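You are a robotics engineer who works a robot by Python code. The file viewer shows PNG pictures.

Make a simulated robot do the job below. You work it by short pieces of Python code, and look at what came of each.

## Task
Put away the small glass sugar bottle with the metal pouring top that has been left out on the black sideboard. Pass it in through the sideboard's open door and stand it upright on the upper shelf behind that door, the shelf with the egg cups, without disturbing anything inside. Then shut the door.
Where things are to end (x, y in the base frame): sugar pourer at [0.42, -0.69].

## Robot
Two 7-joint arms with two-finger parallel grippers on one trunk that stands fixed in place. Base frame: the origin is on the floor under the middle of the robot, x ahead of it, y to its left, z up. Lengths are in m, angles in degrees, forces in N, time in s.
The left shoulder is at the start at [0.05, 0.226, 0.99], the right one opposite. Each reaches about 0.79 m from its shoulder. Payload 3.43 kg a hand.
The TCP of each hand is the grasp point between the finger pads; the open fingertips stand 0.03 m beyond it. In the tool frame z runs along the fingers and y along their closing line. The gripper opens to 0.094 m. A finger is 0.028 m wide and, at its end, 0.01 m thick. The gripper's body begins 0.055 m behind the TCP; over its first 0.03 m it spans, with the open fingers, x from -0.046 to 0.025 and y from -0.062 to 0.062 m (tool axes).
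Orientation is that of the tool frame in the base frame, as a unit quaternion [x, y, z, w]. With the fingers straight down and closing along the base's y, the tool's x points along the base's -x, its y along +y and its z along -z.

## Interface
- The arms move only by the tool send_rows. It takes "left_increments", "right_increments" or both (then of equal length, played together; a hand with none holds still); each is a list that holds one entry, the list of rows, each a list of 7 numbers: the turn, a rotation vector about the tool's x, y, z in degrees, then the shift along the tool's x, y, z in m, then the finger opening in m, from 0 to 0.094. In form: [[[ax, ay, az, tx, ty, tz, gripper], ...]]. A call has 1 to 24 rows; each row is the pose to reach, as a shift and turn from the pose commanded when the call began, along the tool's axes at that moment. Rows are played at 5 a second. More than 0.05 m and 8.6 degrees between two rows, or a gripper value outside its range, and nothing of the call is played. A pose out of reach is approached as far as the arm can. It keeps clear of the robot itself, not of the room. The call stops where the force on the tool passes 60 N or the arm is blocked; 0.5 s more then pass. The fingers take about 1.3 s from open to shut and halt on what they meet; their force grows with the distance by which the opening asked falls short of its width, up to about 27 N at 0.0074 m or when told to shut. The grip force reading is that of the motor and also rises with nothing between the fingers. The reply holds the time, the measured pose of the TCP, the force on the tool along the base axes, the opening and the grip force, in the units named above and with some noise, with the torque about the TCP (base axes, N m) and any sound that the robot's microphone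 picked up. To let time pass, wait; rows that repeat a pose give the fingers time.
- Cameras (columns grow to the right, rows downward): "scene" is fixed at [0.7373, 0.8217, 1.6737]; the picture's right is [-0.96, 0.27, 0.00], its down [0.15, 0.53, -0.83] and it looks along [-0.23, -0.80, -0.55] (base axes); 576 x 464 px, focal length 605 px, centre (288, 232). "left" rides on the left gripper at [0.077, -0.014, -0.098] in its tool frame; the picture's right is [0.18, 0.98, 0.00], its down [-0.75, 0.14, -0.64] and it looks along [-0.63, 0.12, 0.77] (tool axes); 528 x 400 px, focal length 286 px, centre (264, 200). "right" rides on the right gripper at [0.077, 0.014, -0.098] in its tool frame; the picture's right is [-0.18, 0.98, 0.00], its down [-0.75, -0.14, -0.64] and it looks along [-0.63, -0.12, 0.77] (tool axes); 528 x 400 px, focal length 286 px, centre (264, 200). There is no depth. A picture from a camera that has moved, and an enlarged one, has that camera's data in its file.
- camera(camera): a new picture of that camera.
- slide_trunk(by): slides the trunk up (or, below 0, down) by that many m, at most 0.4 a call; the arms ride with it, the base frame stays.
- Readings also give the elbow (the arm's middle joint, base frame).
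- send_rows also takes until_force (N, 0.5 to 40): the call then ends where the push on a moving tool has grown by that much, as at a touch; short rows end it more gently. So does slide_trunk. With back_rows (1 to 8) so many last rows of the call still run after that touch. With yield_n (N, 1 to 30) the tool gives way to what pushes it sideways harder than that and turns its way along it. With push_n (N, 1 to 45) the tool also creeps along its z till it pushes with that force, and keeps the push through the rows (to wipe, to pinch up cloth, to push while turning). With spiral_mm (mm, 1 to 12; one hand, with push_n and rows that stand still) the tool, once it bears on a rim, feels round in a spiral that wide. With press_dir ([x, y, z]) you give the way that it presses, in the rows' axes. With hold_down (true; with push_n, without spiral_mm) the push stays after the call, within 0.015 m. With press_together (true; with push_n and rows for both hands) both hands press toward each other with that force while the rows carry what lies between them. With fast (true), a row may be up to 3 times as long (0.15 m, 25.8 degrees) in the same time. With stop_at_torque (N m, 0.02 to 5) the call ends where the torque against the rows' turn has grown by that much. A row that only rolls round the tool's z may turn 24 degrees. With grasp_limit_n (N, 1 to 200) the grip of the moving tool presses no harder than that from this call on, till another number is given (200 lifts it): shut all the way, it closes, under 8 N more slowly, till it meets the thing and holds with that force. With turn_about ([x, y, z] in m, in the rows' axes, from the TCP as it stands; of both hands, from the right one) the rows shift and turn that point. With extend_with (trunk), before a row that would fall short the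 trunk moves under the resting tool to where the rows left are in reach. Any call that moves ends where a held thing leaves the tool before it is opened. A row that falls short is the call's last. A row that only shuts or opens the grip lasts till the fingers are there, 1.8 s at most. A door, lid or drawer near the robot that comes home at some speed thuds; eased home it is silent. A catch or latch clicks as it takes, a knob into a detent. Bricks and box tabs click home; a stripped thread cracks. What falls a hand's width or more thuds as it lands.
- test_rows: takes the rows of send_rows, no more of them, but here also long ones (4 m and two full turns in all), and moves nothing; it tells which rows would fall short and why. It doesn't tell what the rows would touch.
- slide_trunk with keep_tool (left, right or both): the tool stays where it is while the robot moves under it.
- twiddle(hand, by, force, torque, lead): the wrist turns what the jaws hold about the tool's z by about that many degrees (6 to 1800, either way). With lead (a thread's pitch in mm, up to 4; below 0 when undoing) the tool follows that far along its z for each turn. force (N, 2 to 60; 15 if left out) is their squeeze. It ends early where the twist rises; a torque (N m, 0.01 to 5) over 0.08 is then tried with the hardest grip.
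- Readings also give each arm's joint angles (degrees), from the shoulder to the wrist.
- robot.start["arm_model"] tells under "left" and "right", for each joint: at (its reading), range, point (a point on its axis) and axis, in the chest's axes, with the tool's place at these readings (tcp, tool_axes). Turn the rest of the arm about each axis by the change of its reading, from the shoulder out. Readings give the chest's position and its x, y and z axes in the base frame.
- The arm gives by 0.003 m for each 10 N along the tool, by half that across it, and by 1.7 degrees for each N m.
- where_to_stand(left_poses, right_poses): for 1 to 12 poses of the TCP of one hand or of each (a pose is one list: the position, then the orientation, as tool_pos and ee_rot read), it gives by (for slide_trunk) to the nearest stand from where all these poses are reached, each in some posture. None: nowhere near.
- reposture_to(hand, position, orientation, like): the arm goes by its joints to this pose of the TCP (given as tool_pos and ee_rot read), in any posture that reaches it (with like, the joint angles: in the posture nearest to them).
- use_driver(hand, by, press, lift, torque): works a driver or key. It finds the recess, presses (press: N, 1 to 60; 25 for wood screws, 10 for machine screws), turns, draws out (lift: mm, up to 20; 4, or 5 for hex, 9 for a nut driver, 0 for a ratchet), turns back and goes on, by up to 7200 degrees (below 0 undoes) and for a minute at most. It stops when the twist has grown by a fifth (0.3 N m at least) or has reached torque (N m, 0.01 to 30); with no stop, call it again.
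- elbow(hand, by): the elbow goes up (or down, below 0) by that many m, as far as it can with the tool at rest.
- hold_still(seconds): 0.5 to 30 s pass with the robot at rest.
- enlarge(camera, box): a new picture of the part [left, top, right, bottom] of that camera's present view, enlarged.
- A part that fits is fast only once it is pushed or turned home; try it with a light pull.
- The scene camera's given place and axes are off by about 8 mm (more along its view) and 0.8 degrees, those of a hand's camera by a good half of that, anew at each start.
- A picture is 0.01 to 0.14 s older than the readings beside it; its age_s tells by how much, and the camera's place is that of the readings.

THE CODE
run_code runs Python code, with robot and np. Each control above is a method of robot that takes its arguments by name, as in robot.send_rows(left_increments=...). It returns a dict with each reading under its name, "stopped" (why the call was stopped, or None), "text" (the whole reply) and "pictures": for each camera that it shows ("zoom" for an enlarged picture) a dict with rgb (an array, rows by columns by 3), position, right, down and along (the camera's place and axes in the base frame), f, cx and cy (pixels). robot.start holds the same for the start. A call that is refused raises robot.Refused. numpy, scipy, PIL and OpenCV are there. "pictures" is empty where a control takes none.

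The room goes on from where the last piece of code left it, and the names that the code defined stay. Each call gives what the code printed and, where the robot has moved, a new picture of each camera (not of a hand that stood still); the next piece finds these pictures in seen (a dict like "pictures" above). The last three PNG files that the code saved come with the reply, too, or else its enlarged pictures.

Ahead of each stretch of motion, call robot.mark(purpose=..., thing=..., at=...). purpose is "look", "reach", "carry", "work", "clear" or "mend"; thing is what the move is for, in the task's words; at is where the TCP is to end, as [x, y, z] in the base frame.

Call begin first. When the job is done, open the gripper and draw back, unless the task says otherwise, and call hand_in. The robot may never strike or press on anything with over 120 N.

Request:
begin()

```text
The code runs in /workdir/runs/start0.
clock: 0.0
left_tool_pos: [0.3466, -0.0174, 1.1723]
left_ee_rot: [0.0, 1.0, -0.001, 0.0]
left_force: [0.0, -0.3, -0.1]
left_ft_torque: [0.0, -0.04, -0.04]
left_grip_width: 0.0942
left_gripper_force: 0.1
left_joint angles: [140.6, 3.1, -88.1, 61.1, -44.4, 115.2, -110.2]
left_elbow: [0.2416, 0.2231, 1.2253]
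right_tool_pos: [0.3133, -0.3505, 1.1747]
right_ee_rot: [0.0, 1.0, 0.0, 0.0]
right_force: [-0.3, 0.0, 0.1]
right_ft_torque: [-0.02, 0.02, -0.01]
right_grip_width: 0.094
right_gripper_force: 0.1
right_joint angles: [1.5, 139.1, 28.3, 82.8, -38.5, 115.2, -162.4]
right_elbow: [0.0629, -0.4187, 1.223]
trunk travel left (down, up): [-0.017, 0.25]
chest position: [0.0005, -0.0002, 0.9888]
chest axes: [[1.0, 0.0, 0.0], [0.0, 1.0, 0.0], [0.0, 0.0, 1.0]]
at 0 s; pictures: scene, right, left
```

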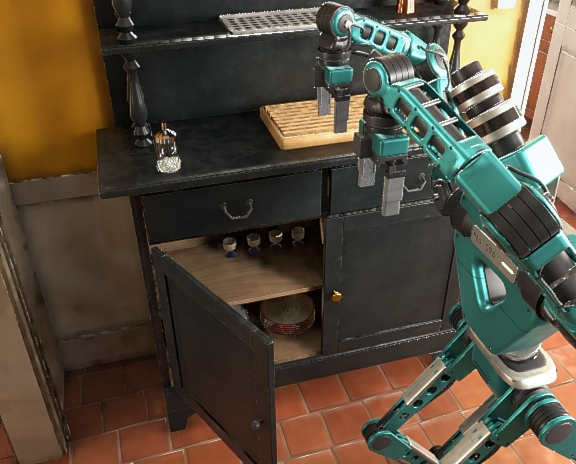

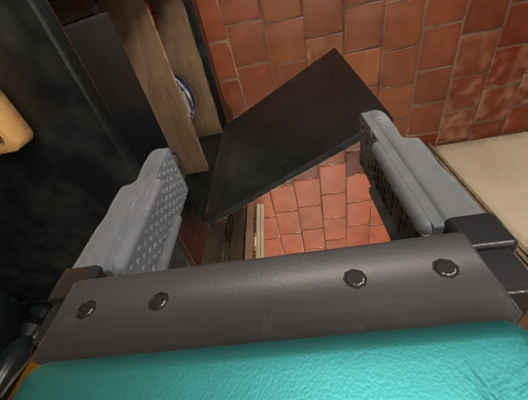

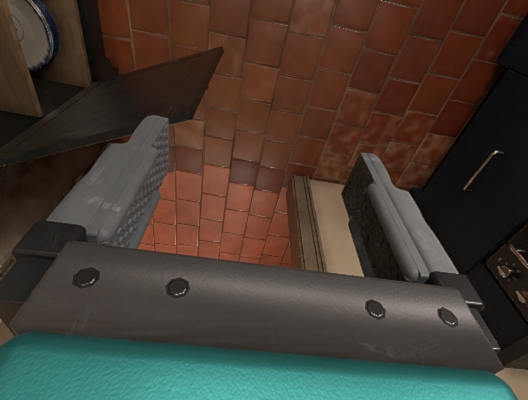

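```python
import json
from PIL import Image
print({k:v for k,v in robot.start.items() if k not in('pictures','text')})
for k,p in robot.start['pictures'].items():
    print(k,{a:b for a,b in p.items() if a!='rgb'})
z1=robot.enlarge(camera='scene',box=[120,100,220,190])
z2=robot.enlarge(camera='scene',box=[140,190,360,380])
z3=robot.enlarge(camera='scene',box=[130,280,360,464])
for z in (z1,z2,z3):
    print(z['text']); print({a:b for a,b in z['pictures']['zoom'].items() if a!='rgb'}, z['pictures']['zoom']['rgb'].shape)
```

```text
{'stopped': None, 'clock': 0.0, 'left_tool_pos': [0.3466, -0.0174, 1.1723], 'left_ee_rot': [0.0, 1.0, -0.001, 0.0], 'left_force': [0.0, -0.3, -0.1], 'left_ft_torque': [0.0, -0.04, -0.04], 'left_grip_width': 0.0942, 'left_gripper_force': 0.1, 'left_joint angles': [140.6, 3.1, -88.1, 61.1, -44.4, 115.2, -110.2], 'left_elbow': [0.2416, 0.2231, 1.2253], 'right_tool_pos': [0.3133, -0.3505, 1.1747], 'right_ee_rot': [0.0, 1.0, 0.0, 0.0], 'right_force': [-0.3, 0.0, 0.1], 'right_ft_torque': [-0.02, 0.02, -0.01], 'right_grip_width': 0.094, 'right_gripper_force': 0.1, 'right_joint angles': [1.5, 139.1, 28.3, 82.8, -38.5, 115.2, -162.4], 'right_elbow': [0.0629, -0.4187, 1.223], 'trunk travel left (down, up)': [-0.017, 0.25], 'chest position': [0.0005, -0.0002, 0.9888], 'chest axes': [[1.0, 0.0, 0.0], [0.0, 1.0, 0.0], [0.0, 0.0, 1.0]], 'arm_model': {'left': {'at': [140.56, 3.05, -88.12, 61.12, -44.41, 115.16, -110.17], 'range': [[-66.0, 170.0], [-23.0, 147.0], [-147.0, 147.0], [2.0, 144.0], [-164.0, 164.0], [-115.0, 115.0], [-172.0, 172.0]], 'point': [[0.05, 0.1612, 0.0], [0.05, 0.2256, 0.0], [0.1078, 0.2305, 0.0703], [0.2429, 0.2218, 0.2355], [0.2834, 0.1526, 0.2886], [0.3462, -0.017, 0.3739], [0.3461, -0.0171, 0.3189]], 'axis': [[0.0, -1.0, 0.0], [-0.7723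, 0.0, 0.6353], [-0.6344, -0.0533, -0.7712], [0.773, -0.0328, -0.6336], [-0.3138, 0.8482, -0.4268], [0.9381, 0.3465, -0.001], [0.0003, 0.002, 1.0]], 'slides': [False, False, False, False, False, False, False], 'tcp': [0.3461, -0.0173, 0.1839], 'tool_axes': [[-1.0, -0.0018, 0.0003], [-0.0018, 1.0, -0.002], [-0.0003, -0.002, -1.0]]}, 'right': {'at': [1.5, 139.09, 28.35, 82.85, -38.5, 115.16, -162.37], 'range': [[-66.0, 170.0], [-23.0, 147.0], [-147.0, 147.0], [2.0, 144.0], [-164.0, 164.0], [-115.0, 115.0], [-172.0, 172.0]], 'point': [[0.05, -0.1612, 0.0], [0.05, -0.2256, 0.0], [0.0482, -0.2853, 0.0689], [0.0614, -0.4174, 0.2362], [0.14, -0.4054, 0.2904], [0.3124, -0.3506, 0.3754], [0.3124, -0.3505, 0.3204]], 'axis': [[0.0, -1.0, 0.0], [-0.9997, 0.0, -0.0263], [-0.0198, -0.6548, 0.7555], [-0.4898, 0.6652, 0.5636], [0.8624, 0.2745, 0.4254], [-0.3035, 0.9528, 0.0004], [0.0001, 0.0004, -1.0]], 'slides': [False, False, False, False, False, False, False], 'tcp': [0.3124, -0.3505, 0.1854], 'tool_axes': [[-1.0, -0.0006, -0.0001], [-0.0006, 1.0, 0.0004], [0.0001, 0.0004, -1.0]]}}}
scene {'position': array([0.7373, 0.8217, 1.6737]), 'right': array([-0.9628,  0.2702,  0.    ]), 'down': array([ 0.1491,  0.5313, -0.8339]), 'along': array([-0.2253, -0.8029, -0.5519]), 'f': 605.0, 'cx': 288.0, 'cy': 232.0, 'age_s': 0.051}
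right {'position': array([ 0.2356, -0.338 ,  1.2748]), 'right': array([ 0.1834,  0.983 , -0.    ]), 'down': array([ 0.7544, -0.1407,  0.6411]), 'along': array([ 0.6302, -0.1176, -0.7675]), 'f': 286.1, 'cx': 264.0, 'cy': 200.0, 'age_s': 0.044}
left {'position': array([ 0.27  , -0.0321,  1.2721]), 'right': array([-0.1857,  0.9826, -0.0015]), 'down': array([0.7532, 0.1433, 0.642 ]), 'along': array([ 0.6311,  0.1181, -0.7667]), 'f': 286.1, 'cx': 264.0, 'cy': 200.0, 'age_s': 0.055}
5.16 times; it has an f, cx and cy of its own
{'position': array([0.7373, 0.8217, 1.6737]), 'right': array([-0.9628,  0.2702,  0.    ]), 'down': array([ 0.1491,  0.5313, -0.8339]), 'along': array([-0.2253, -0.8029, -0.5519]), 'f': 3119.0, 'cx': 896.4, 'cy': 680.5, 'age_s': 0.051} (464, 576, 3)
2.44 times; it has an f, cx and cy of its own
{'position': array([0.7373, 0.8217, 1.6737]), 'right': array([-0.9628,  0.2702,  0.    ]), 'down': array([ 0.1491,  0.5313, -0.8339]), 'along': array([-0.2253, -0.8029, -0.5519]), 'f': 1477.4, 'cx': 380.8, 'cy': 102.6, 'age_s': 0.051} (464, 576, 3)
2.50 times; it has an f, cx and cy of its own
{'position': array([0.7373, 0.8217, 1.6737]), 'right': array([-0.9628,  0.2702,  0.    ]), 'down': array([ 0.1491,  0.5313, -0.8339]), 'along': array([-0.2253, -0.8029, -0.5519]), 'f': 1515.1, 'cx': 395.7, 'cy': -117.0, 'age_s': 0.051} (464, 576, 3)
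at 0 s; pictures: 002_zoom.png, 003_zoom.png, 004_zoom.png
```

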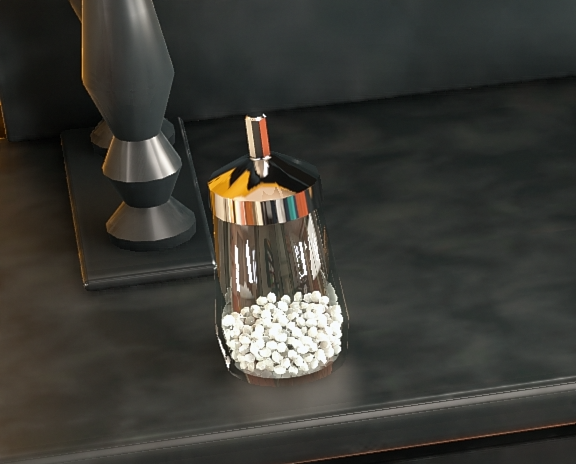

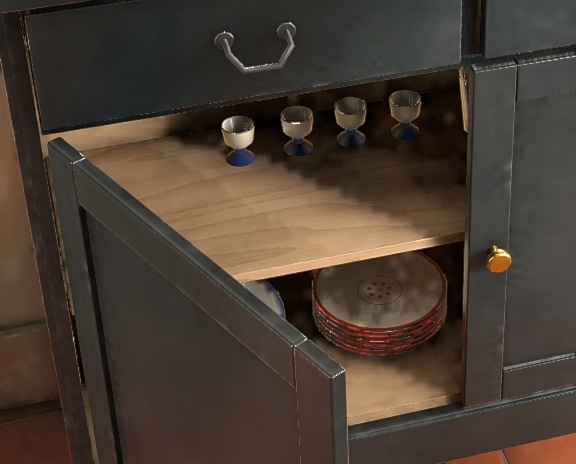

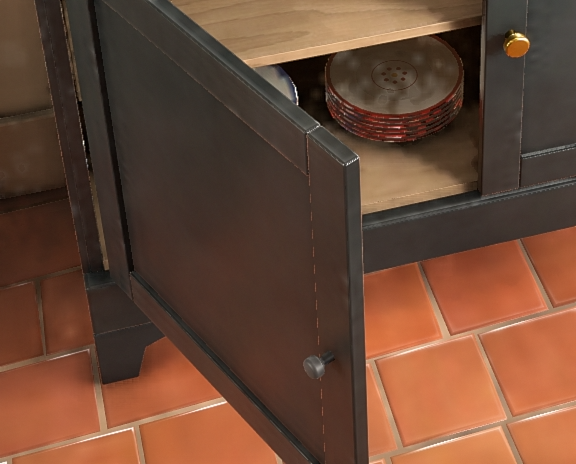

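```python
import cv2
from scipy.spatial.transform import Rotation as R
def ray(p,u,v):
    d=p['along']+p['right']*(u-p['cx'])/p['f']+p['down']*(v-p['cy'])/p['f']
    return np.array(p['position']),d/np.linalg.norm(d)
def hit(p,u,v,ax,val):
    o,d=ray(p,u,v); return o+d*(val-o[ax])/d[ax]
def proj(p,X):
    w=np.array(X)-p['position']; z=w@p['along']
    return np.array([p['cx']+p['f']*(w@p['right'])/z,p['cy']+p['f']*(w@p['down'])/z])
def tri(obs):
    A=np.zeros((3,3));b=np.zeros(3);rs=[]
    for p,u,v in obs:
        o,d=ray(p,u,v);M=np.eye(3)-np.outer(d,d);A+=M;b+=M@o;rs.append((o,M))
    X=np.linalg.solve(A,b)
    return X,[float(np.linalg.norm(M@(X-o))) for o,M in rs]
def save(p,name,s=2,gamma=0.6):
    im=(255*(p['rgb']/255.)**gamma).astype(np.uint8)
    Image.fromarray(im).resize((im.shape[1]*s,im.shape[0]*s),Image.LANCZOS).save(name)
np.set_printoptions(precision=4,suppress=True)
S0=robot.start['pictures']
save(S0['scene'],'a.png');save(S0['right'],'b.png');save(S0['left'],'c.png')
```

```text
at 0 s; pictures: a.png, b.png, c.png
```

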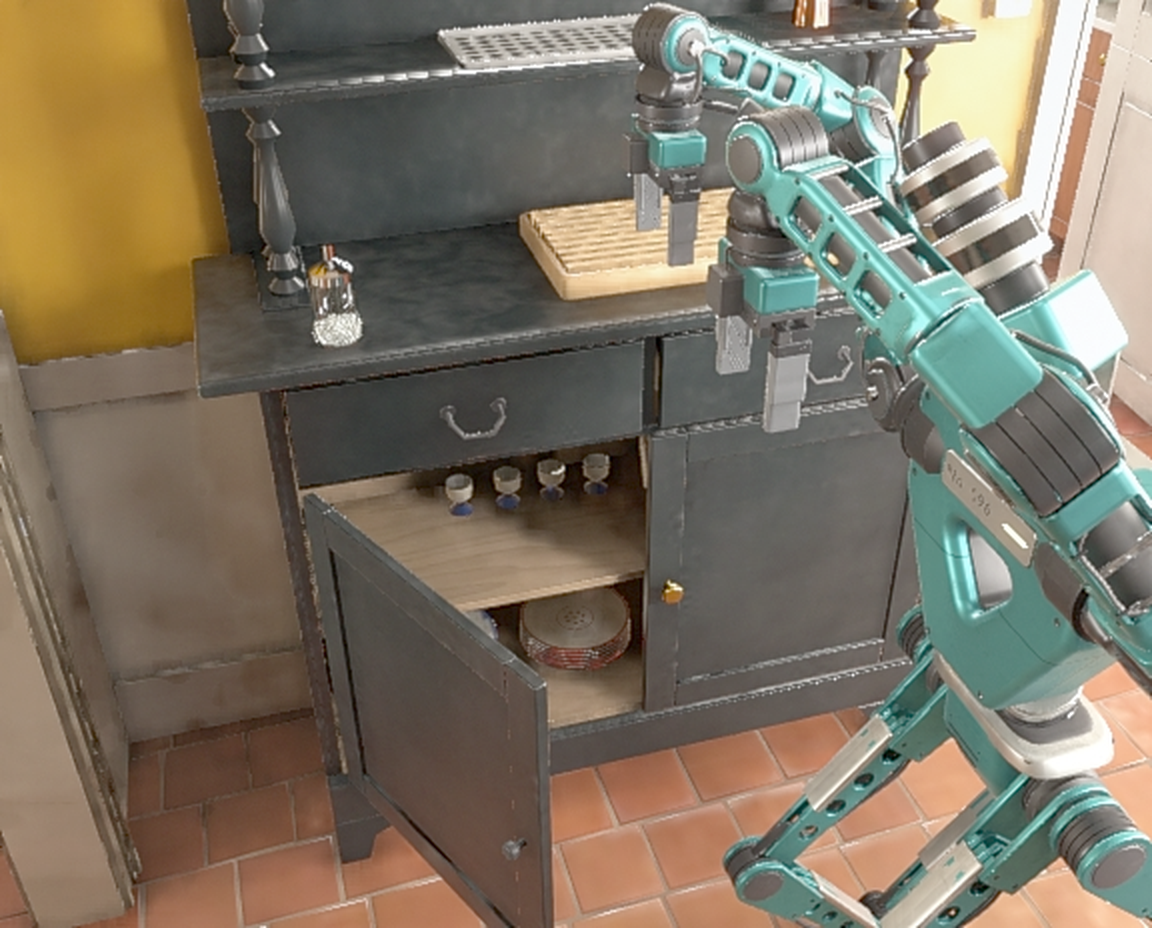

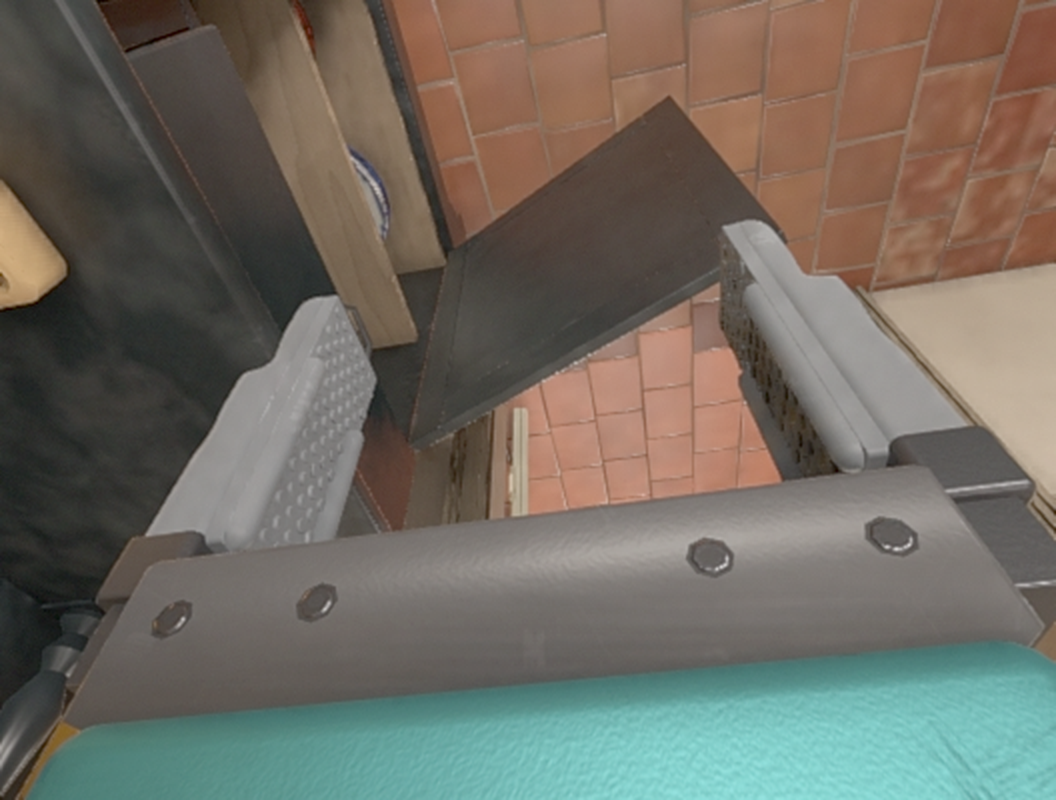

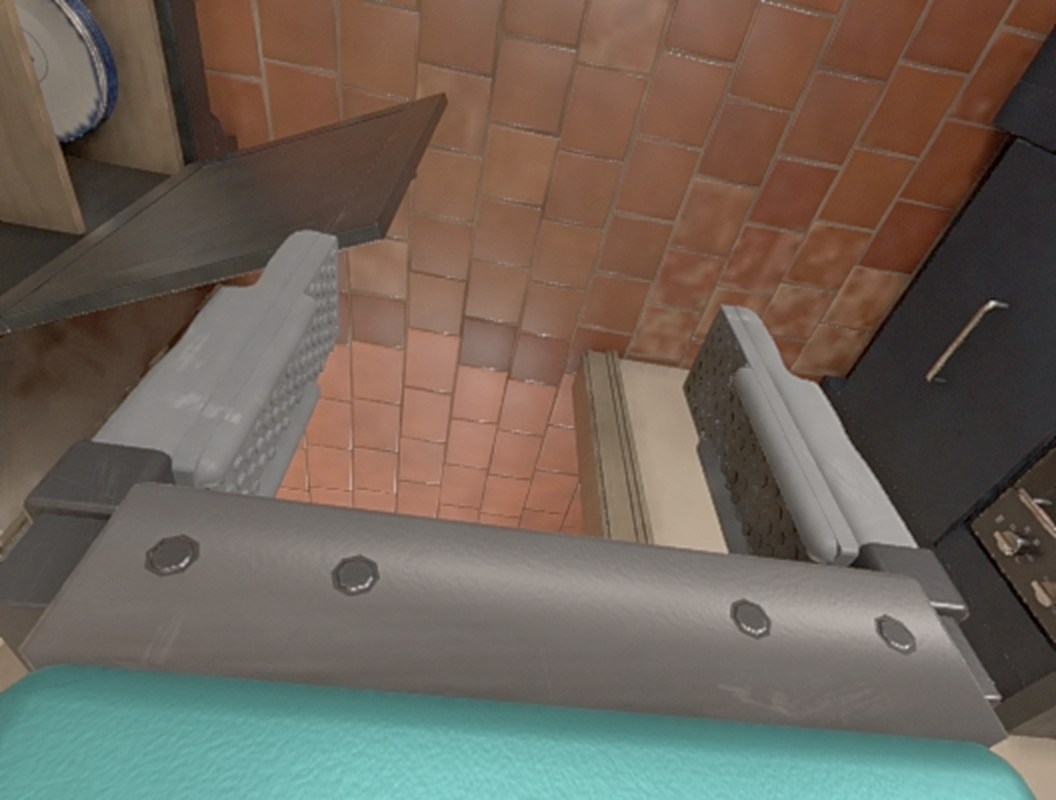

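```python
zr1=robot.enlarge(camera='right',box=[20,0,280,240])['pictures']['zoom']
zl1=robot.enlarge(camera='left',box=[0,0,240,180])['pictures']['zoom']
zs4=robot.enlarge(camera='scene',box=[90,110,350,300])['pictures']['zoom']
save(zr1,'a.png');save(zl1,'b.png');save(zs4,'c.png')
for z in (zr1,zl1,zs4): print(z['f'],z['cx'],z['cy'],z['rgb'].shape)
```

```text
476.8 440.0 333.3 (400, 528, 3)
629.3 580.8 440.0 (400, 528, 3)
1340.3 438.6 291.8 (464, 576, 3)
at 0 s; pictures: a.png, b.png, c.png
```

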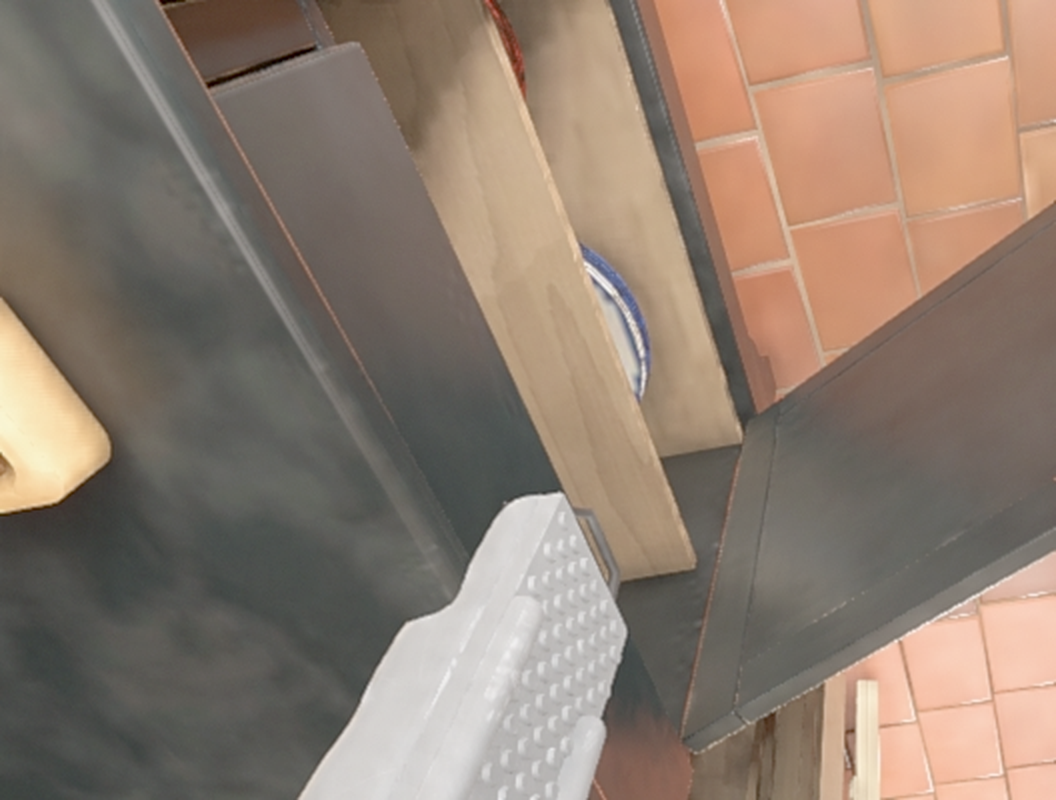

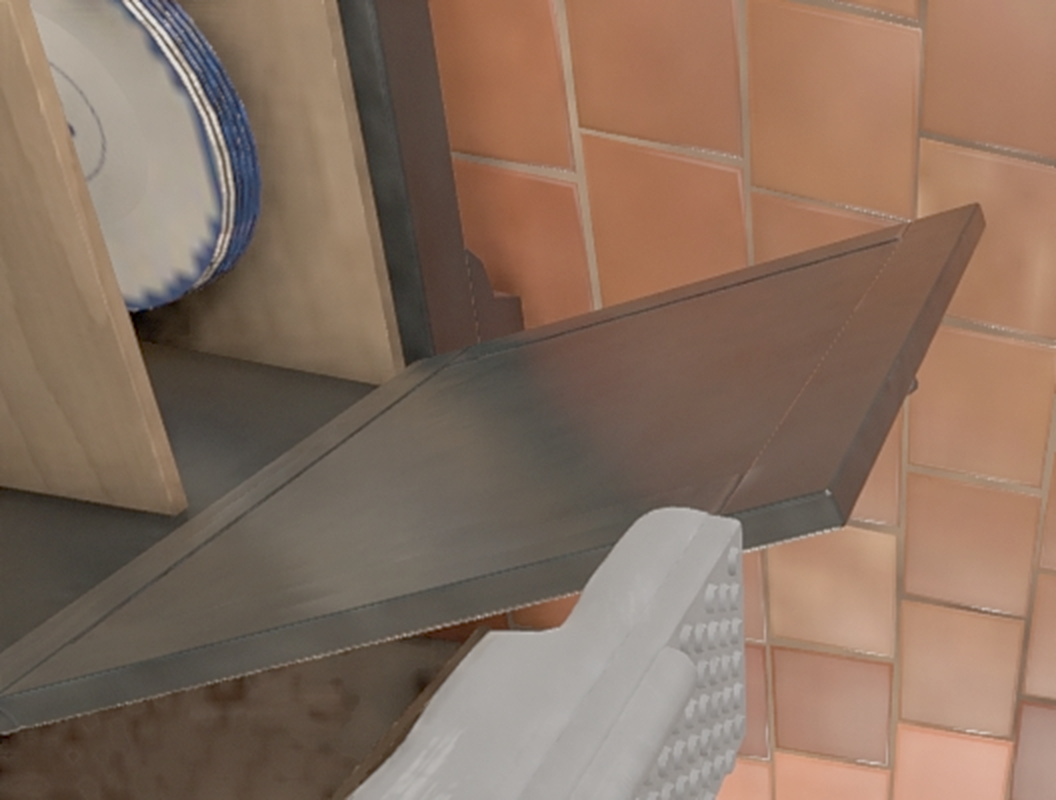

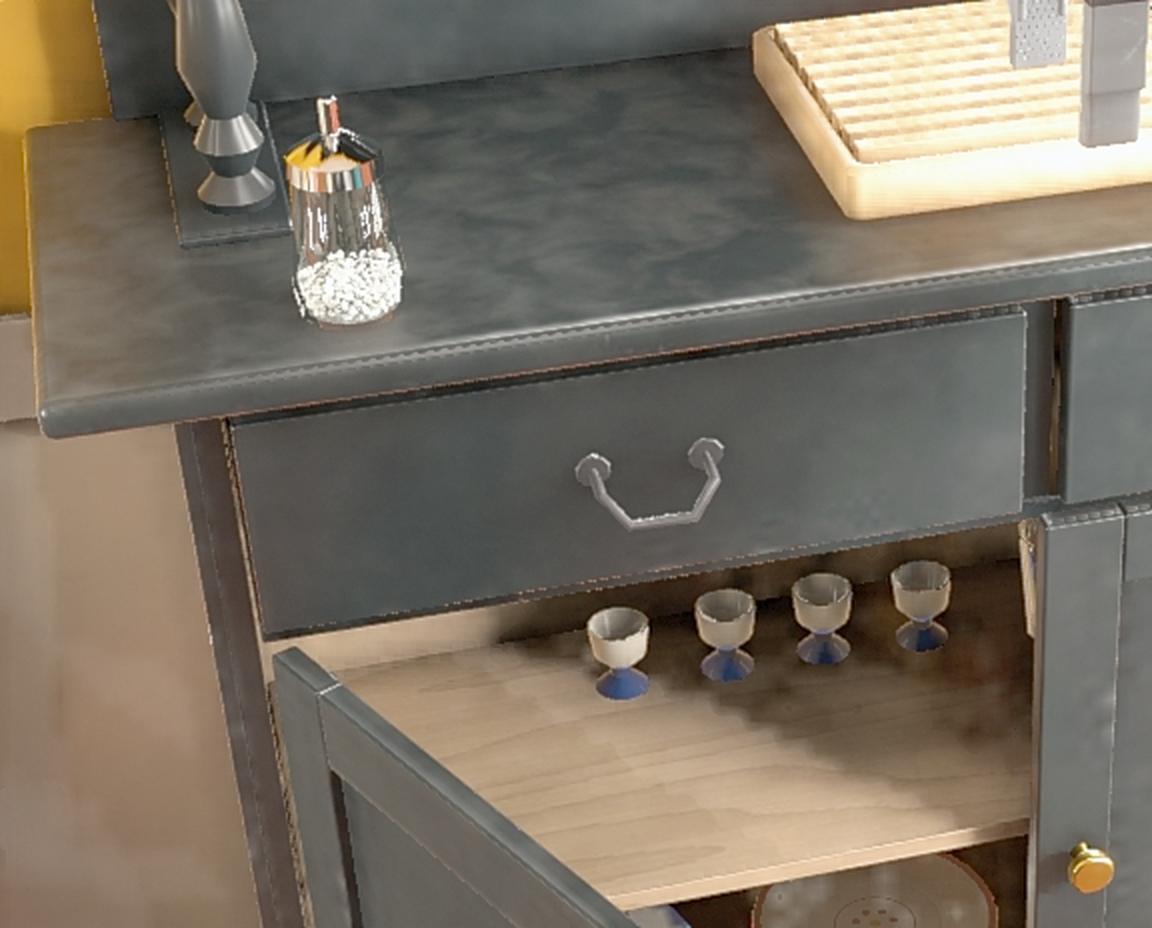

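```python
Z1,Z2,Z3=[z['pictures']['zoom'] for z in (z1,z2,z3)]
sc,rc,lc=S0['scene'],S0['right'],S0['left']
def T(name,*obs):
    X,e=tri(obs); print(name,X,np.round(e,4)); return X
T('door free top inner',(Z3,358,157),(zl1,829/2,492/2))
T('door free top outer',(Z3,345,164),(zl1,843/2,526/2))
T('door hinge top inner',(zs4,296/2,647/2),(zr1,683/2,738/2))
T('door hinge top outer',(zs4,274/2,655/2),(zr1,693/2,754/2))
T('door free bottom inner',(rc,669/2,96/2),(zl1,977/2,203/2))
T('shelf corner',(zr1,695/2,568/2),(zl1,183/2,514/2))
T('bottom corner',(zr1,742/2,443/2),(zl1,403/2,386/2))
T('drawer bottom right',(zs4,1024/2,512/2),(zr1,359/2,43/2))
T('drawer top right',(zs4,1026/2,311/2),(zr1,213/2,95/2))
T('board corner',(zs4,852/2,218/2),(zr1,108/2,455/2))
for z in (0.9,0.92,0.94,0.96,0.98,1.0):
    print(z,'pourer base',hit(Z1,285,352,2,z),'front edge',hit(zs4,45/2,408/2,2,z),hit(zs4,1150/2,245/2,2,z))
print('foot',hit(Z3,102,384,2,0),hit(Z3,139,377,2,0))
```

```text
door free top inner [ 0.5101 -0.1297  0.7432] [0.0064 0.0064]
door free top outer [ 0.5236 -0.1228  0.745 ] [0.0066 0.0066]
door hinge top inner [ 0.7185 -0.5835  0.7327] [0.0051 0.0051]
door hinge top outer [ 0.7332 -0.5789  0.7344] [0.007 0.007]
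door free bottom inner [ 0.5201 -0.1357  0.1495] [0.0055 0.0055]
shelf corner [ 0.755  -0.6328  0.4393] [0.0015 0.0015]
bottom corner [ 0.7613 -0.6166  0.1492] [0.0021 0.0021]
drawer bottom right [ 0.2477 -0.5851  0.7477] [0.0048 0.0048]
drawer top right [ 0.2514 -0.5717  0.9009] [0.0005 0.0005]
board corner [ 0.3448 -0.6514  0.9443] [0.0063 0.0063]
0.9 pourer base [ 0.6502 -0.6985  0.9   ] front edge [ 0.8366 -0.6122  0.9   ] [ 0.1446 -0.638   0.9   ]
0.92 pourer base [ 0.6524 -0.6592  0.92  ] front edge [ 0.8341 -0.5751  0.92  ] [ 0.1599 -0.6003  0.92  ]
0.94 pourer base [ 0.6547 -0.6199  0.94  ] front edge [ 0.8315 -0.5381  0.94  ] [ 0.1752 -0.5625  0.94  ]
0.96 pourer base [ 0.6569 -0.5806  0.96  ] front edge [ 0.8289 -0.501   0.96  ] [ 0.1905 -0.5248  0.96  ]
0.98 pourer base [ 0.6592 -0.5413  0.98  ] front edge [ 0.8264 -0.4639  0.98  ] [ 0.2059 -0.4871  0.98  ]
1.0 pourer base [ 0.6614 -0.502   1.    ] front edge [ 0.8238 -0.4269  1.    ] [ 0.2212 -0.4493  1.    ]
foot [ 0.7588 -0.5526  0.    ] [ 0.7097 -0.5506  0.    ]
at 0 s; pictures: none, as the robot has not moved
```

```python
zf1=robot.enlarge(camera='scene',box=[300,70,380,140])['pictures']['zoom']
zf2=robot.enlarge(camera='scene',box=[340,150,420,225])['pictures']['zoom']
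def draw(p,pts,name,s=2,gamma=0.7,lines=()):
    im=(255*(p['rgb']/255.)**gamma).astype(np.uint8)
    im=cv2.resize(im,None,fx=s,fy=s,interpolation=cv2.INTER_CUBIC)
    for X in pts:
        u=proj(p,X)*s; cv2.circle(im,(int(round(u[0])),int(round(u[1]))),3,(255,0,0),-1)
    for A,B in lines:
        if (np.array(A)-p['position'])@p['along']<0.01 or (np.array(B)-p['position'])@p['along']<0.01: continue
        a=proj(p,A)*s;b=proj(p,B)*s
        cv2.line(im,tuple(int(round(x)) for x in a),tuple(int(round(x)) for x in b),(0,255,0),1)
    Image.fromarray(im).save(name)
def tips(h):
    P=np.array(robot.start[h+'_tool_pos']);Rm=R.from_quat(robot.start[h+'_ee_rot'])
    return [P+Rm.apply([x,y,0.03]) for x in(-.014,.014) for y in(-.057,-.047,.047,.057)]
draw(zf1,tips('right'),'a.png');draw(zf2,tips('left'),'b.png')
draw(rc,tips('right'),'c.png')
for z in (zf1,zf2): print(z['f'],z['cx'],z['cy'])
```

```text
4010.2 -56.7 1073.8
3742.9 -281.2 507.3
at 0 s; pictures: a.png, b.png, c.png
```

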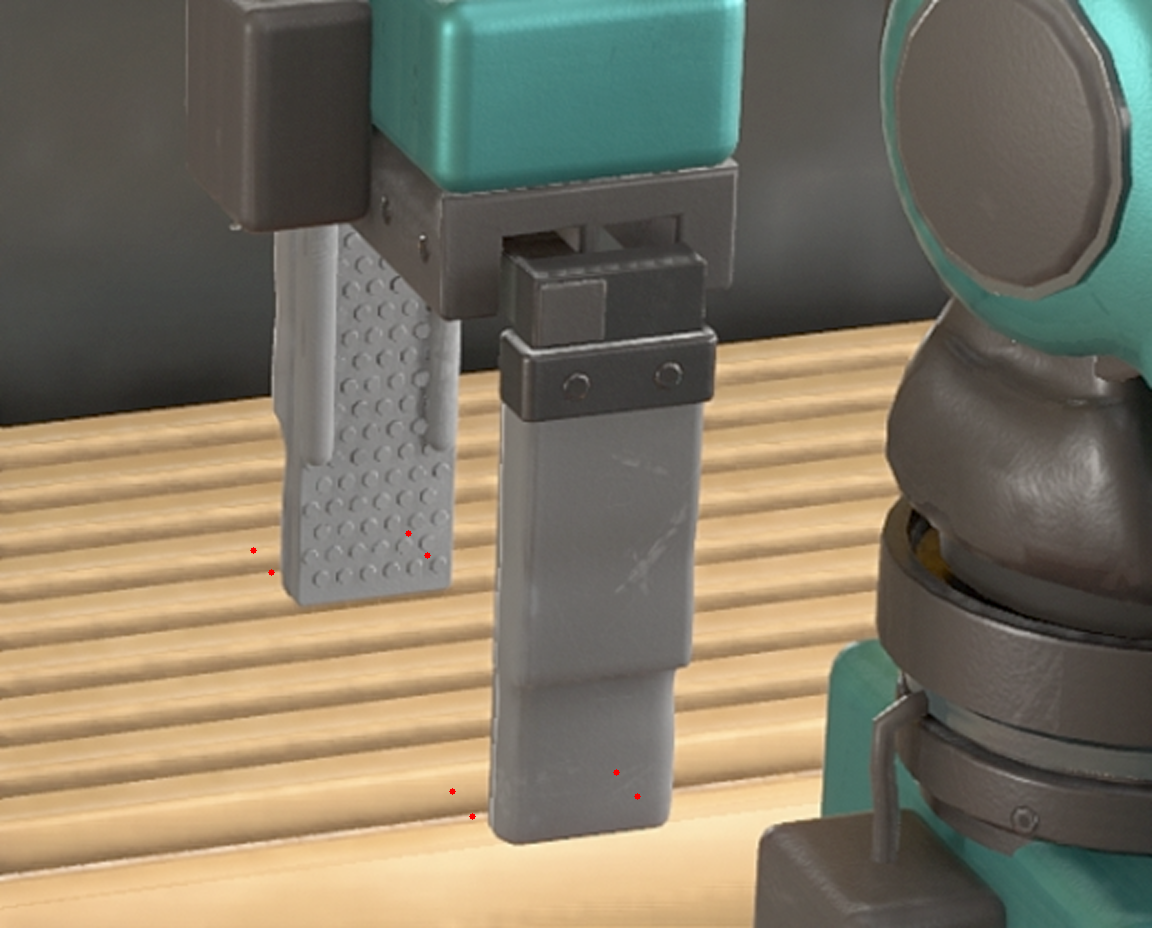

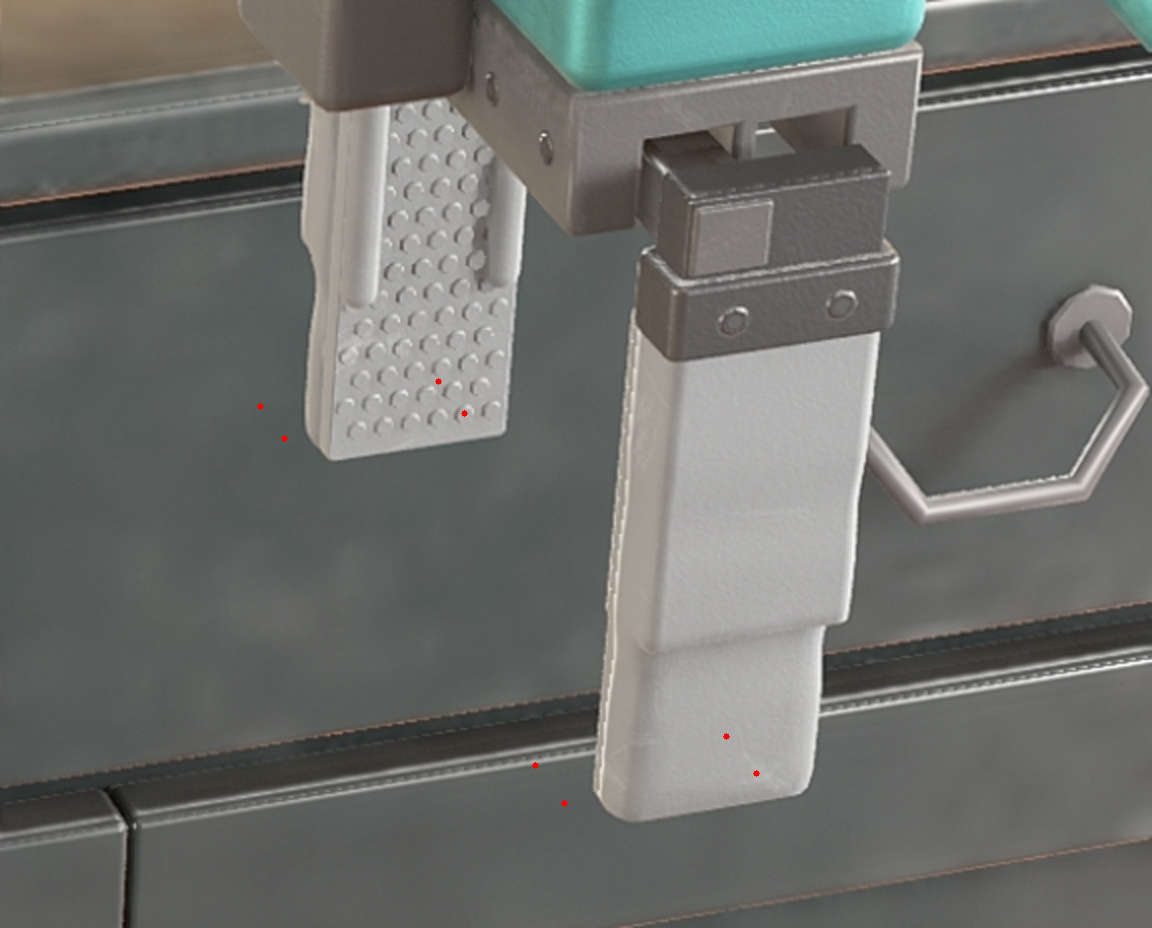

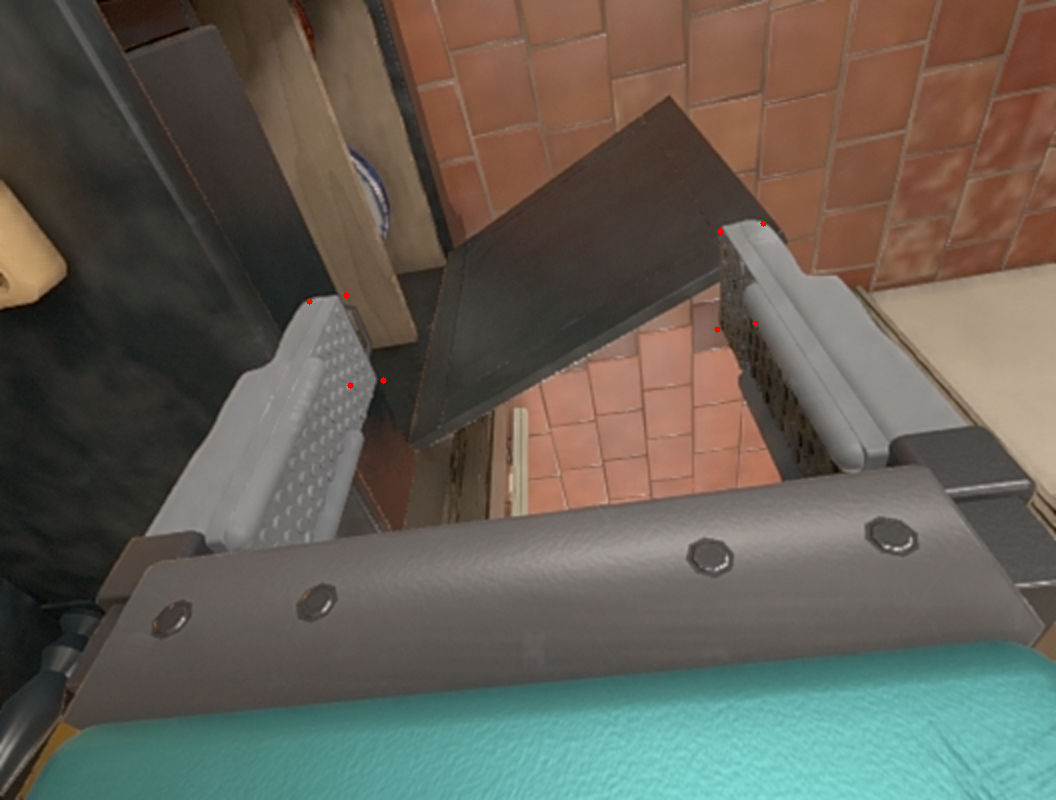

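```python
from scipy.optimize import least_squares
for p in (sc,Z1,Z2,Z3,zs4,zf1,zf2): p['cam']='scene'
for p in (rc,zr1): p['cam']='right'
for p in (lc,zl1): p['cam']='left'
def corr(p,c):
    # c: rot (3) and shift (3) in the camera's own axes
    M=np.array([p['right'],p['down'],p['along']]).T
    M2=M@R.from_rotvec(c[:3]).as_matrix()
    q=dict(p); q['right'],q['down'],q['along']=M2.T; q['position']=p['position']+M@c[3:6]
    return q
def tp(h,v,st=None):
    st=st or robot.start
    return np.array(st[h+'_tool_pos'])+R.from_quat(st[h+'_ee_rot']).apply(v)
par=dict(yaw=0.,ztop=.93,yedge=-.55,zd1=.735,zd0=.15,hx=.72,hy=-.58,fx=.51,fy=-.13,th=.02,
  zs=.44,ys=-.63,xs=.755,zb=.15,yb=-.615,ydr=-.58,xdr=.25,zdr0=.75,zdr1=.9,xdl=.74,xtop=.83,bx=.34,by=-.65,
  yrd=-.57,xrd=.24)
OBS=[]  # (kind,pic,u,v,fn,sigma px)
def W(m,x,y,z):
    c,s=np.cos(m['yaw']),np.sin(m['yaw']); dx,dy=x-.5,y+.6
    return np.array([.5+c*dx-s*dy,-.6+s*dx+c*dy,z])
def P_(p,u,v,fn,s=1.): OBS.append(('p',p,u,v,fn,s))
def L_(p,u,v,fn,s=1.): OBS.append(('l',p,u,v,fn,s))
def nrm(m):
    d=np.array([m['fx']-m['hx'],m['fy']-m['hy'],0]);d/=np.linalg.norm(d);return np.array([d[1],-d[0],0])
P_(zf1,376/2,597/2,lambda m:tp('right',[0,-.047,.03]),3)
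P_(zf1,587/2,835/2,lambda m:tp('right',[0,.057,.03]),3)
P_(zf2,418.5/2,447.5/2,lambda m:tp('left',[0,-.047,.03]),3)
P_(zf2,716/2,808.5/2,lambda m:tp('left',[0,.057,.03]),3)
P_(rc,339/2,294/2,lambda m:tp('right',[.014,-.047,.03]),2);P_(rc,722/2,226/2,lambda m:tp('right',[.014,.047,.03]),2)
P_(rc,377/2,378/2,lambda m:tp('right',[-.014,-.047,.03]),2);P_(rc,721/2,326/2,lambda m:tp('right',[-.014,.047,.03]),2)
P_(lc,338/2,235/2,lambda m:tp('left',[.014,-.047,.03]),2);P_(lc,722/2,305/2,lambda m:tp('left',[.014,.047,.03]),2)
P_(lc,338/2,336/2,lambda m:tp('left',[-.014,-.047,.03]),2);P_(lc,683/2,388/2,lambda m:tp('left',[-.014,.047,.03]),2)
F=lambda m,z:np.array([m['fx'],m['fy'],m[z]]);H=lambda m,z:np.array([m['hx'],m['hy'],m[z]])
for o in ((Z3,359,157),(zl1,829/2,491/2)): P_(*o,lambda m:F(m,'zd1'),1.5)
for o in ((Z3,344,164),(zl1,844/2,526/2)): P_(*o,lambda m:F(m,'zd1')+nrm(m)*m['th'],1.5)
for o in ((zs4,297/2,646/2),(zr1,682/2,738/2)): P_(*o,lambda m:H(m,'zd1'),1.5)
for o in ((zs4,273/2,655/2),(zr1,693/2,755/2)): P_(*o,lambda m:H(m,'zd1')+nrm(m)*m['th'],1.5)
for o in ((rc,669/2,96/2),(zl1,977/2,203/2)): P_(*o,lambda m:F(m,'zd0'),1.5)
for o in ((zr1,747/2,423/2),(zl1,414/2,362/2)): P_(*o,lambda m:H(m,'zd0'),2)
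L_(Z3,368,460,lambda m:(F(m,'zd0'),F(m,'zd1')))
for o in ((zr1,694/2,568/2),(zl1,178/2,515/2)): P_(*o,lambda m:W(m,m['xs'],m['ys'],m['zs']),1.5)
for o in ((zr1,742/2,443/2),(zl1,408/2,388/2)): P_(*o,lambda m:W(m,m['xs'],m['yb'],m['zb']),2.5)
XL=lambda y,z:(lambda m:(W(m,.3,m[y],m[z]),W(m,.7,m[y],m[z])))
for o in ((zs4,620/2,897/2),(zs4,1025/2,819/2),(zr1,482/2,2/2),(zl1,22/2,2/2)): L_(*o,XL('ys','zs'),1.5)
for o in ((Z3,365,206),(Z3,476,183),(zr1,609/2,2/2),(zl1,335/2,2/2)): L_(*o,XL('yb','zb'),3)
for o in ((zs4,1024/2,512/2),(zr1,359/2,43/2)): P_(*o,lambda m:W(m,m['xdr'],m['ydr'],m['zdr0']),1.5)
P_(zs4,264/2,636/2,lambda m:W(m,m['xdl'],m['ydr'],m['zdr0']),1.5)
P_(zs4,232/2,424/2,lambda m:W(m,m['xdl'],m['ydr'],m['zdr1']),2)
P_(zs4,1026/2,311/2,lambda m:W(m,m['xdr'],m['ydr'],m['zdr1']),2)
L_(zr1,560/2,485/2,XL('ydr','zdr0'),1.5)
L_(zr1,213/2,95/2,lambda m:(W(m,m['xdr'],m['ydr'],.75),W(m,m['xdr'],m['ydr'],.9)),2)
for o in ((zs4,60/2,409/2),(zs4,600/2,322/2),(zs4,1140/2,248/2),(zr1,103/2,4/2),(zr1,320/2,368/2)): L_(*o,XL('yedge','ztop'),2.5)
P_(zs4,1040/2,520/2,lambda m:W(m,m['xrd'],m['yrd'],m['zd1']),2)
P_(Z3,482,195,lambda m:W(m,m['xrd'],m['yrd'],m['zd0']),2)
CAMS=['scene','right','left']
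def fit(verbose=True):
    global C,M
    keys=list(par)
    def un(x): return {c:x[6*i:6*i+6] for i,c in enumerate(CAMS)},dict(zip(keys,x[18:]))
    def res(x,split=False):
        C,m=un(x);r=[]
        for k,p,u,v,fn,s in OBS:
            q=corr(p,C[p['cam']])
            if k=='p': r.append((proj(q,fn(m))-[u,v])/s)
            else:
                A,B=fn(m);n=np.cross(A-q['position'],B-q['position'])
                l=np.array([n@q['right'],n@q['down'],n@q['along']])
                r.append(np.array([l@[u-q['cx'],v-q['cy'],q['f']]/np.hypot(l[0],l[1])/s]))
        if split: return r
        r+= [C['scene']/[.009,.009,.009,.005,.005,.01],C['right']/[.005,.005,.005,.003,.003,.004],C['left']/[.005,.005,.005,.003,.003,.004]]
        r.append((x[18:]-np.array([par[k] for k in keys]))/1.0)
        return np.concatenate(r)
    s=least_squares(res,np.r_[np.zeros(18),[par[k] for k in keys]],x_scale=0.01)
    C,M=un(s.x);sd=np.sqrt(np.diag(np.linalg.inv(s.jac.T@s.jac)))
    print('cost',s.cost,len(s.fun));print(C)
    print({k:(round(float(M[k]),4),round(float(e),4)) for k,e in zip(keys,sd[18:])})
    if verbose:
        for o,r in zip(OBS,res(s.x,True)):
            if np.abs(r).max()>1.5: print(o[0],o[1]['cam'],o[2]*2,o[3]*2,r)
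fit()
cc=lambda p,cam=None:corr(p,C[cam or p['cam']])
for z in (M['ztop'],M['ztop']+.005): print(hit(cc(Z1),285,352,2,z))
for u,v in ((622,683),(727,665),(824,649),(921,636)): print('egg',hit(cc(zs4),u/2,v/2,2,M['zs']))
```

```text
cost 17.34275515895415 129
{'scene': array([ 0.0019, -0.0016,  0.0117, -0.006 , -0.0028, -0.0024]), 'right': array([-0.004 ,  0.0044,  0.0058, -0.0002, -0.0004,  0.0028]), 'left': array([ 0.0031, -0.003 , -0.0069,  0.0012, -0.0023,  0.0025])}
{'yaw': (-0.0005, 0.0048), 'ztop': (0.9463, 0.0038), 'yedge': (-0.5559, 0.004), 'zd1': (0.7412, 0.003), 'zd0': (0.1878, 0.0077), 'hx': (0.7227, 0.0027), 'hy': (-0.5855, 0.0033), 'fx': (0.5139, 0.0017), 'fy': (-0.1362, 0.0015), 'th': (0.0165, 0.0011), 'zs': (0.4669, 0.0068), 'ys': (-0.6178, 0.0048), 'xs': (0.7408, 0.0046), 'zb': (0.2003, 0.0104), 'yb': (-0.5935, 0.0059), 'ydr': (-0.5791, 0.0035), 'xdr': (0.2551, 0.0014), 'zdr0': (0.7566, 0.004), 'zdr1': (0.904, 0.0032), 'xdl': (0.7408, 0.0027), 'xtop': (0.83, 1.0), 'bx': (0.34, 1.0), 'by': (-0.65, 1.0), 'yrd': (-0.5848, 0.005), 'xrd': (0.2379, 0.0029)}
l left 22.0 2.0 [-1.725]
[ 0.6599 -0.6307  0.9463]
[ 0.6605 -0.6208  0.9513]
egg [ 0.4791 -0.8713  0.4669]
egg [ 0.3952 -0.8713  0.4669]
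egg [ 0.3165 -0.8705  0.4669]
egg [ 0.2378 -0.8656  0.4669]
at 0 s; pictures: none, as the robot has not moved
```

```python
zp=robot.enlarge(camera='scene',box=[130,112,205,182])['pictures']['zoom'];zp['cam']='scene'
save(zp,'a.png',2,0.55);print(zp['f'],zp['cx'],zp['cy'])
AM=robot.start['arm_model']['right']
def fk(q,chest=np.array([0.0005,-0.0002,0.9888])):
    Rm=np.eye(3);t=np.zeros(3);pts=[]
    for i in range(7):
        p=np.array(AM['point'][i]);a=np.array(AM['axis'][i]);a=a/np.linalg.norm(a)
        pts.append(Rm@p+t+chest)
        Ri=R.from_rotvec(a*np.radians(q[i]-AM['at'][i])).as_matrix()
        t=t+Rm@(p-Ri@p);Rm=Rm@Ri
    return Rm@np.array(AM['tcp'])+t+chest,R.from_matrix(Rm@np.array(AM['tool_axes']).T),np.array(pts)
LO,HI=np.array(AM['range']).T
def ik(P,Q,q0,w=1e-4):
    def r(q):
        p,o,_=fk(q);return np.r_[p-P,0.2*(o*Q.inv()).as_rotvec(),w*np.radians(q-q0)]
    s=least_squares(r,np.clip(q0,LO+.01,HI-.01),bounds=(LO,HI),x_scale=30);return s.x,np.linalg.norm(s.fun[:6])
def ori(az,pitch,roll=0):
    a,p=np.radians([az,pitch])
    z=np.array([np.cos(a)*np.cos(p),np.sin(a)*np.cos(p),-np.sin(p)])
    x=np.array([np.cos(a)*np.sin(p),np.sin(a)*np.sin(p),np.cos(p)])
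    return R.from_matrix(np.c_[x,np.cross(z,x),z])*R.from_euler('z',roll,degrees=True)
def rel(P0,Q0,P,Q,g):
    return [float(v) for v in np.r_[np.degrees((Q0.inv()*Q).as_rotvec()),Q0.inv().apply(np.array(P)-P0),g]]
P0=np.array(robot.start['right_tool_pos']);Q0=R.from_quat(robot.start['right_ee_rot'])
q0=np.array(AM['at'])
for P,az,pi in (([.66,-.63,1.01],-40,20),([.66,-.63,1.01],-50,20),([.66,-.63,1.01],-40,30),([.42,-.69,.53],-55,20),([.42,-.69,.53],-65,20),([.42,-.69,.53],-60,30),([.40,-.50,.56],-60,20)):
    q,e=ik(np.array(P),ori(az,pi),np.array([40,50,0,60,0,0,0.]))
    print(P,az,pi,np.round(q),round(e,4),fk(q)[2][3],fk(q)[2][5],np.degrees((Q0.inv()*ori(az,pi)).magnitude()))
    print('  ',robot.where_to_stand(right_poses=[list(P)+list(ori(az,pi).as_quat())])['text'])
```

```text
4010.2 1086.7 795.4
[0.66, -0.63, 1.01] -40 20 [  80.   49.  -42.   49.   21.  -52. -146.] 0.0 [ 0.258  -0.4475  0.9659] [ 0.5232 -0.5152  1.0749] 147.45971565560436
   by: 0.1
[0.66, -0.63, 1.01] -50 20 [  81.   44.  -40.   44.    7.  -58. -137.] 0.0 [ 0.2783 -0.4269  0.9692] [ 0.5452 -0.4932  1.0749] 139.4912599631787
   by: 0.1
[0.66, -0.63, 1.01] -40 30 [  86.   42.  -34.   37.   20.  -60. -158.] 0.0 [ 0.2827 -0.4227  0.9891] [ 0.534  -0.5242  1.105 ] 145.5412068740822
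   by: 0.1
[0.42, -0.69, 0.53] -55 20 [ 15.  49. -39.  42. -44. -35. -47.] 0.0 [ 0.1191 -0.4453  0.7893] [ 0.3175 -0.5438  0.5949] 135.55029927207826
   by: None
[0.42, -0.69, 0.53] -65 20 [ 19.  45. -38.  39. -35. -42. -55.] 0.0 [ 0.1388 -0.4317  0.7825] [ 0.3445 -0.5282  0.5949] 127.77563885571034
   by: None
[0.42, -0.69, 0.53] -60 30 [ 18.  53. -43.  47. -15. -36. -66.] 0.0 [ 0.1243 -0.4596  0.8082] [ 0.3376 -0.5475  0.6249] 128.68218745348943
   by: 0.0
[0.4, -0.5, 0.56] -60 20 [  5.  49. -43.  86. -29. -78. -63.] 0.0 [ 0.083  -0.4469  0.782 ] [ 0.3107 -0.3454  0.6249] 131.64359208041768
   by: 0.0
at 0 s; pictures: scene, a.png
```

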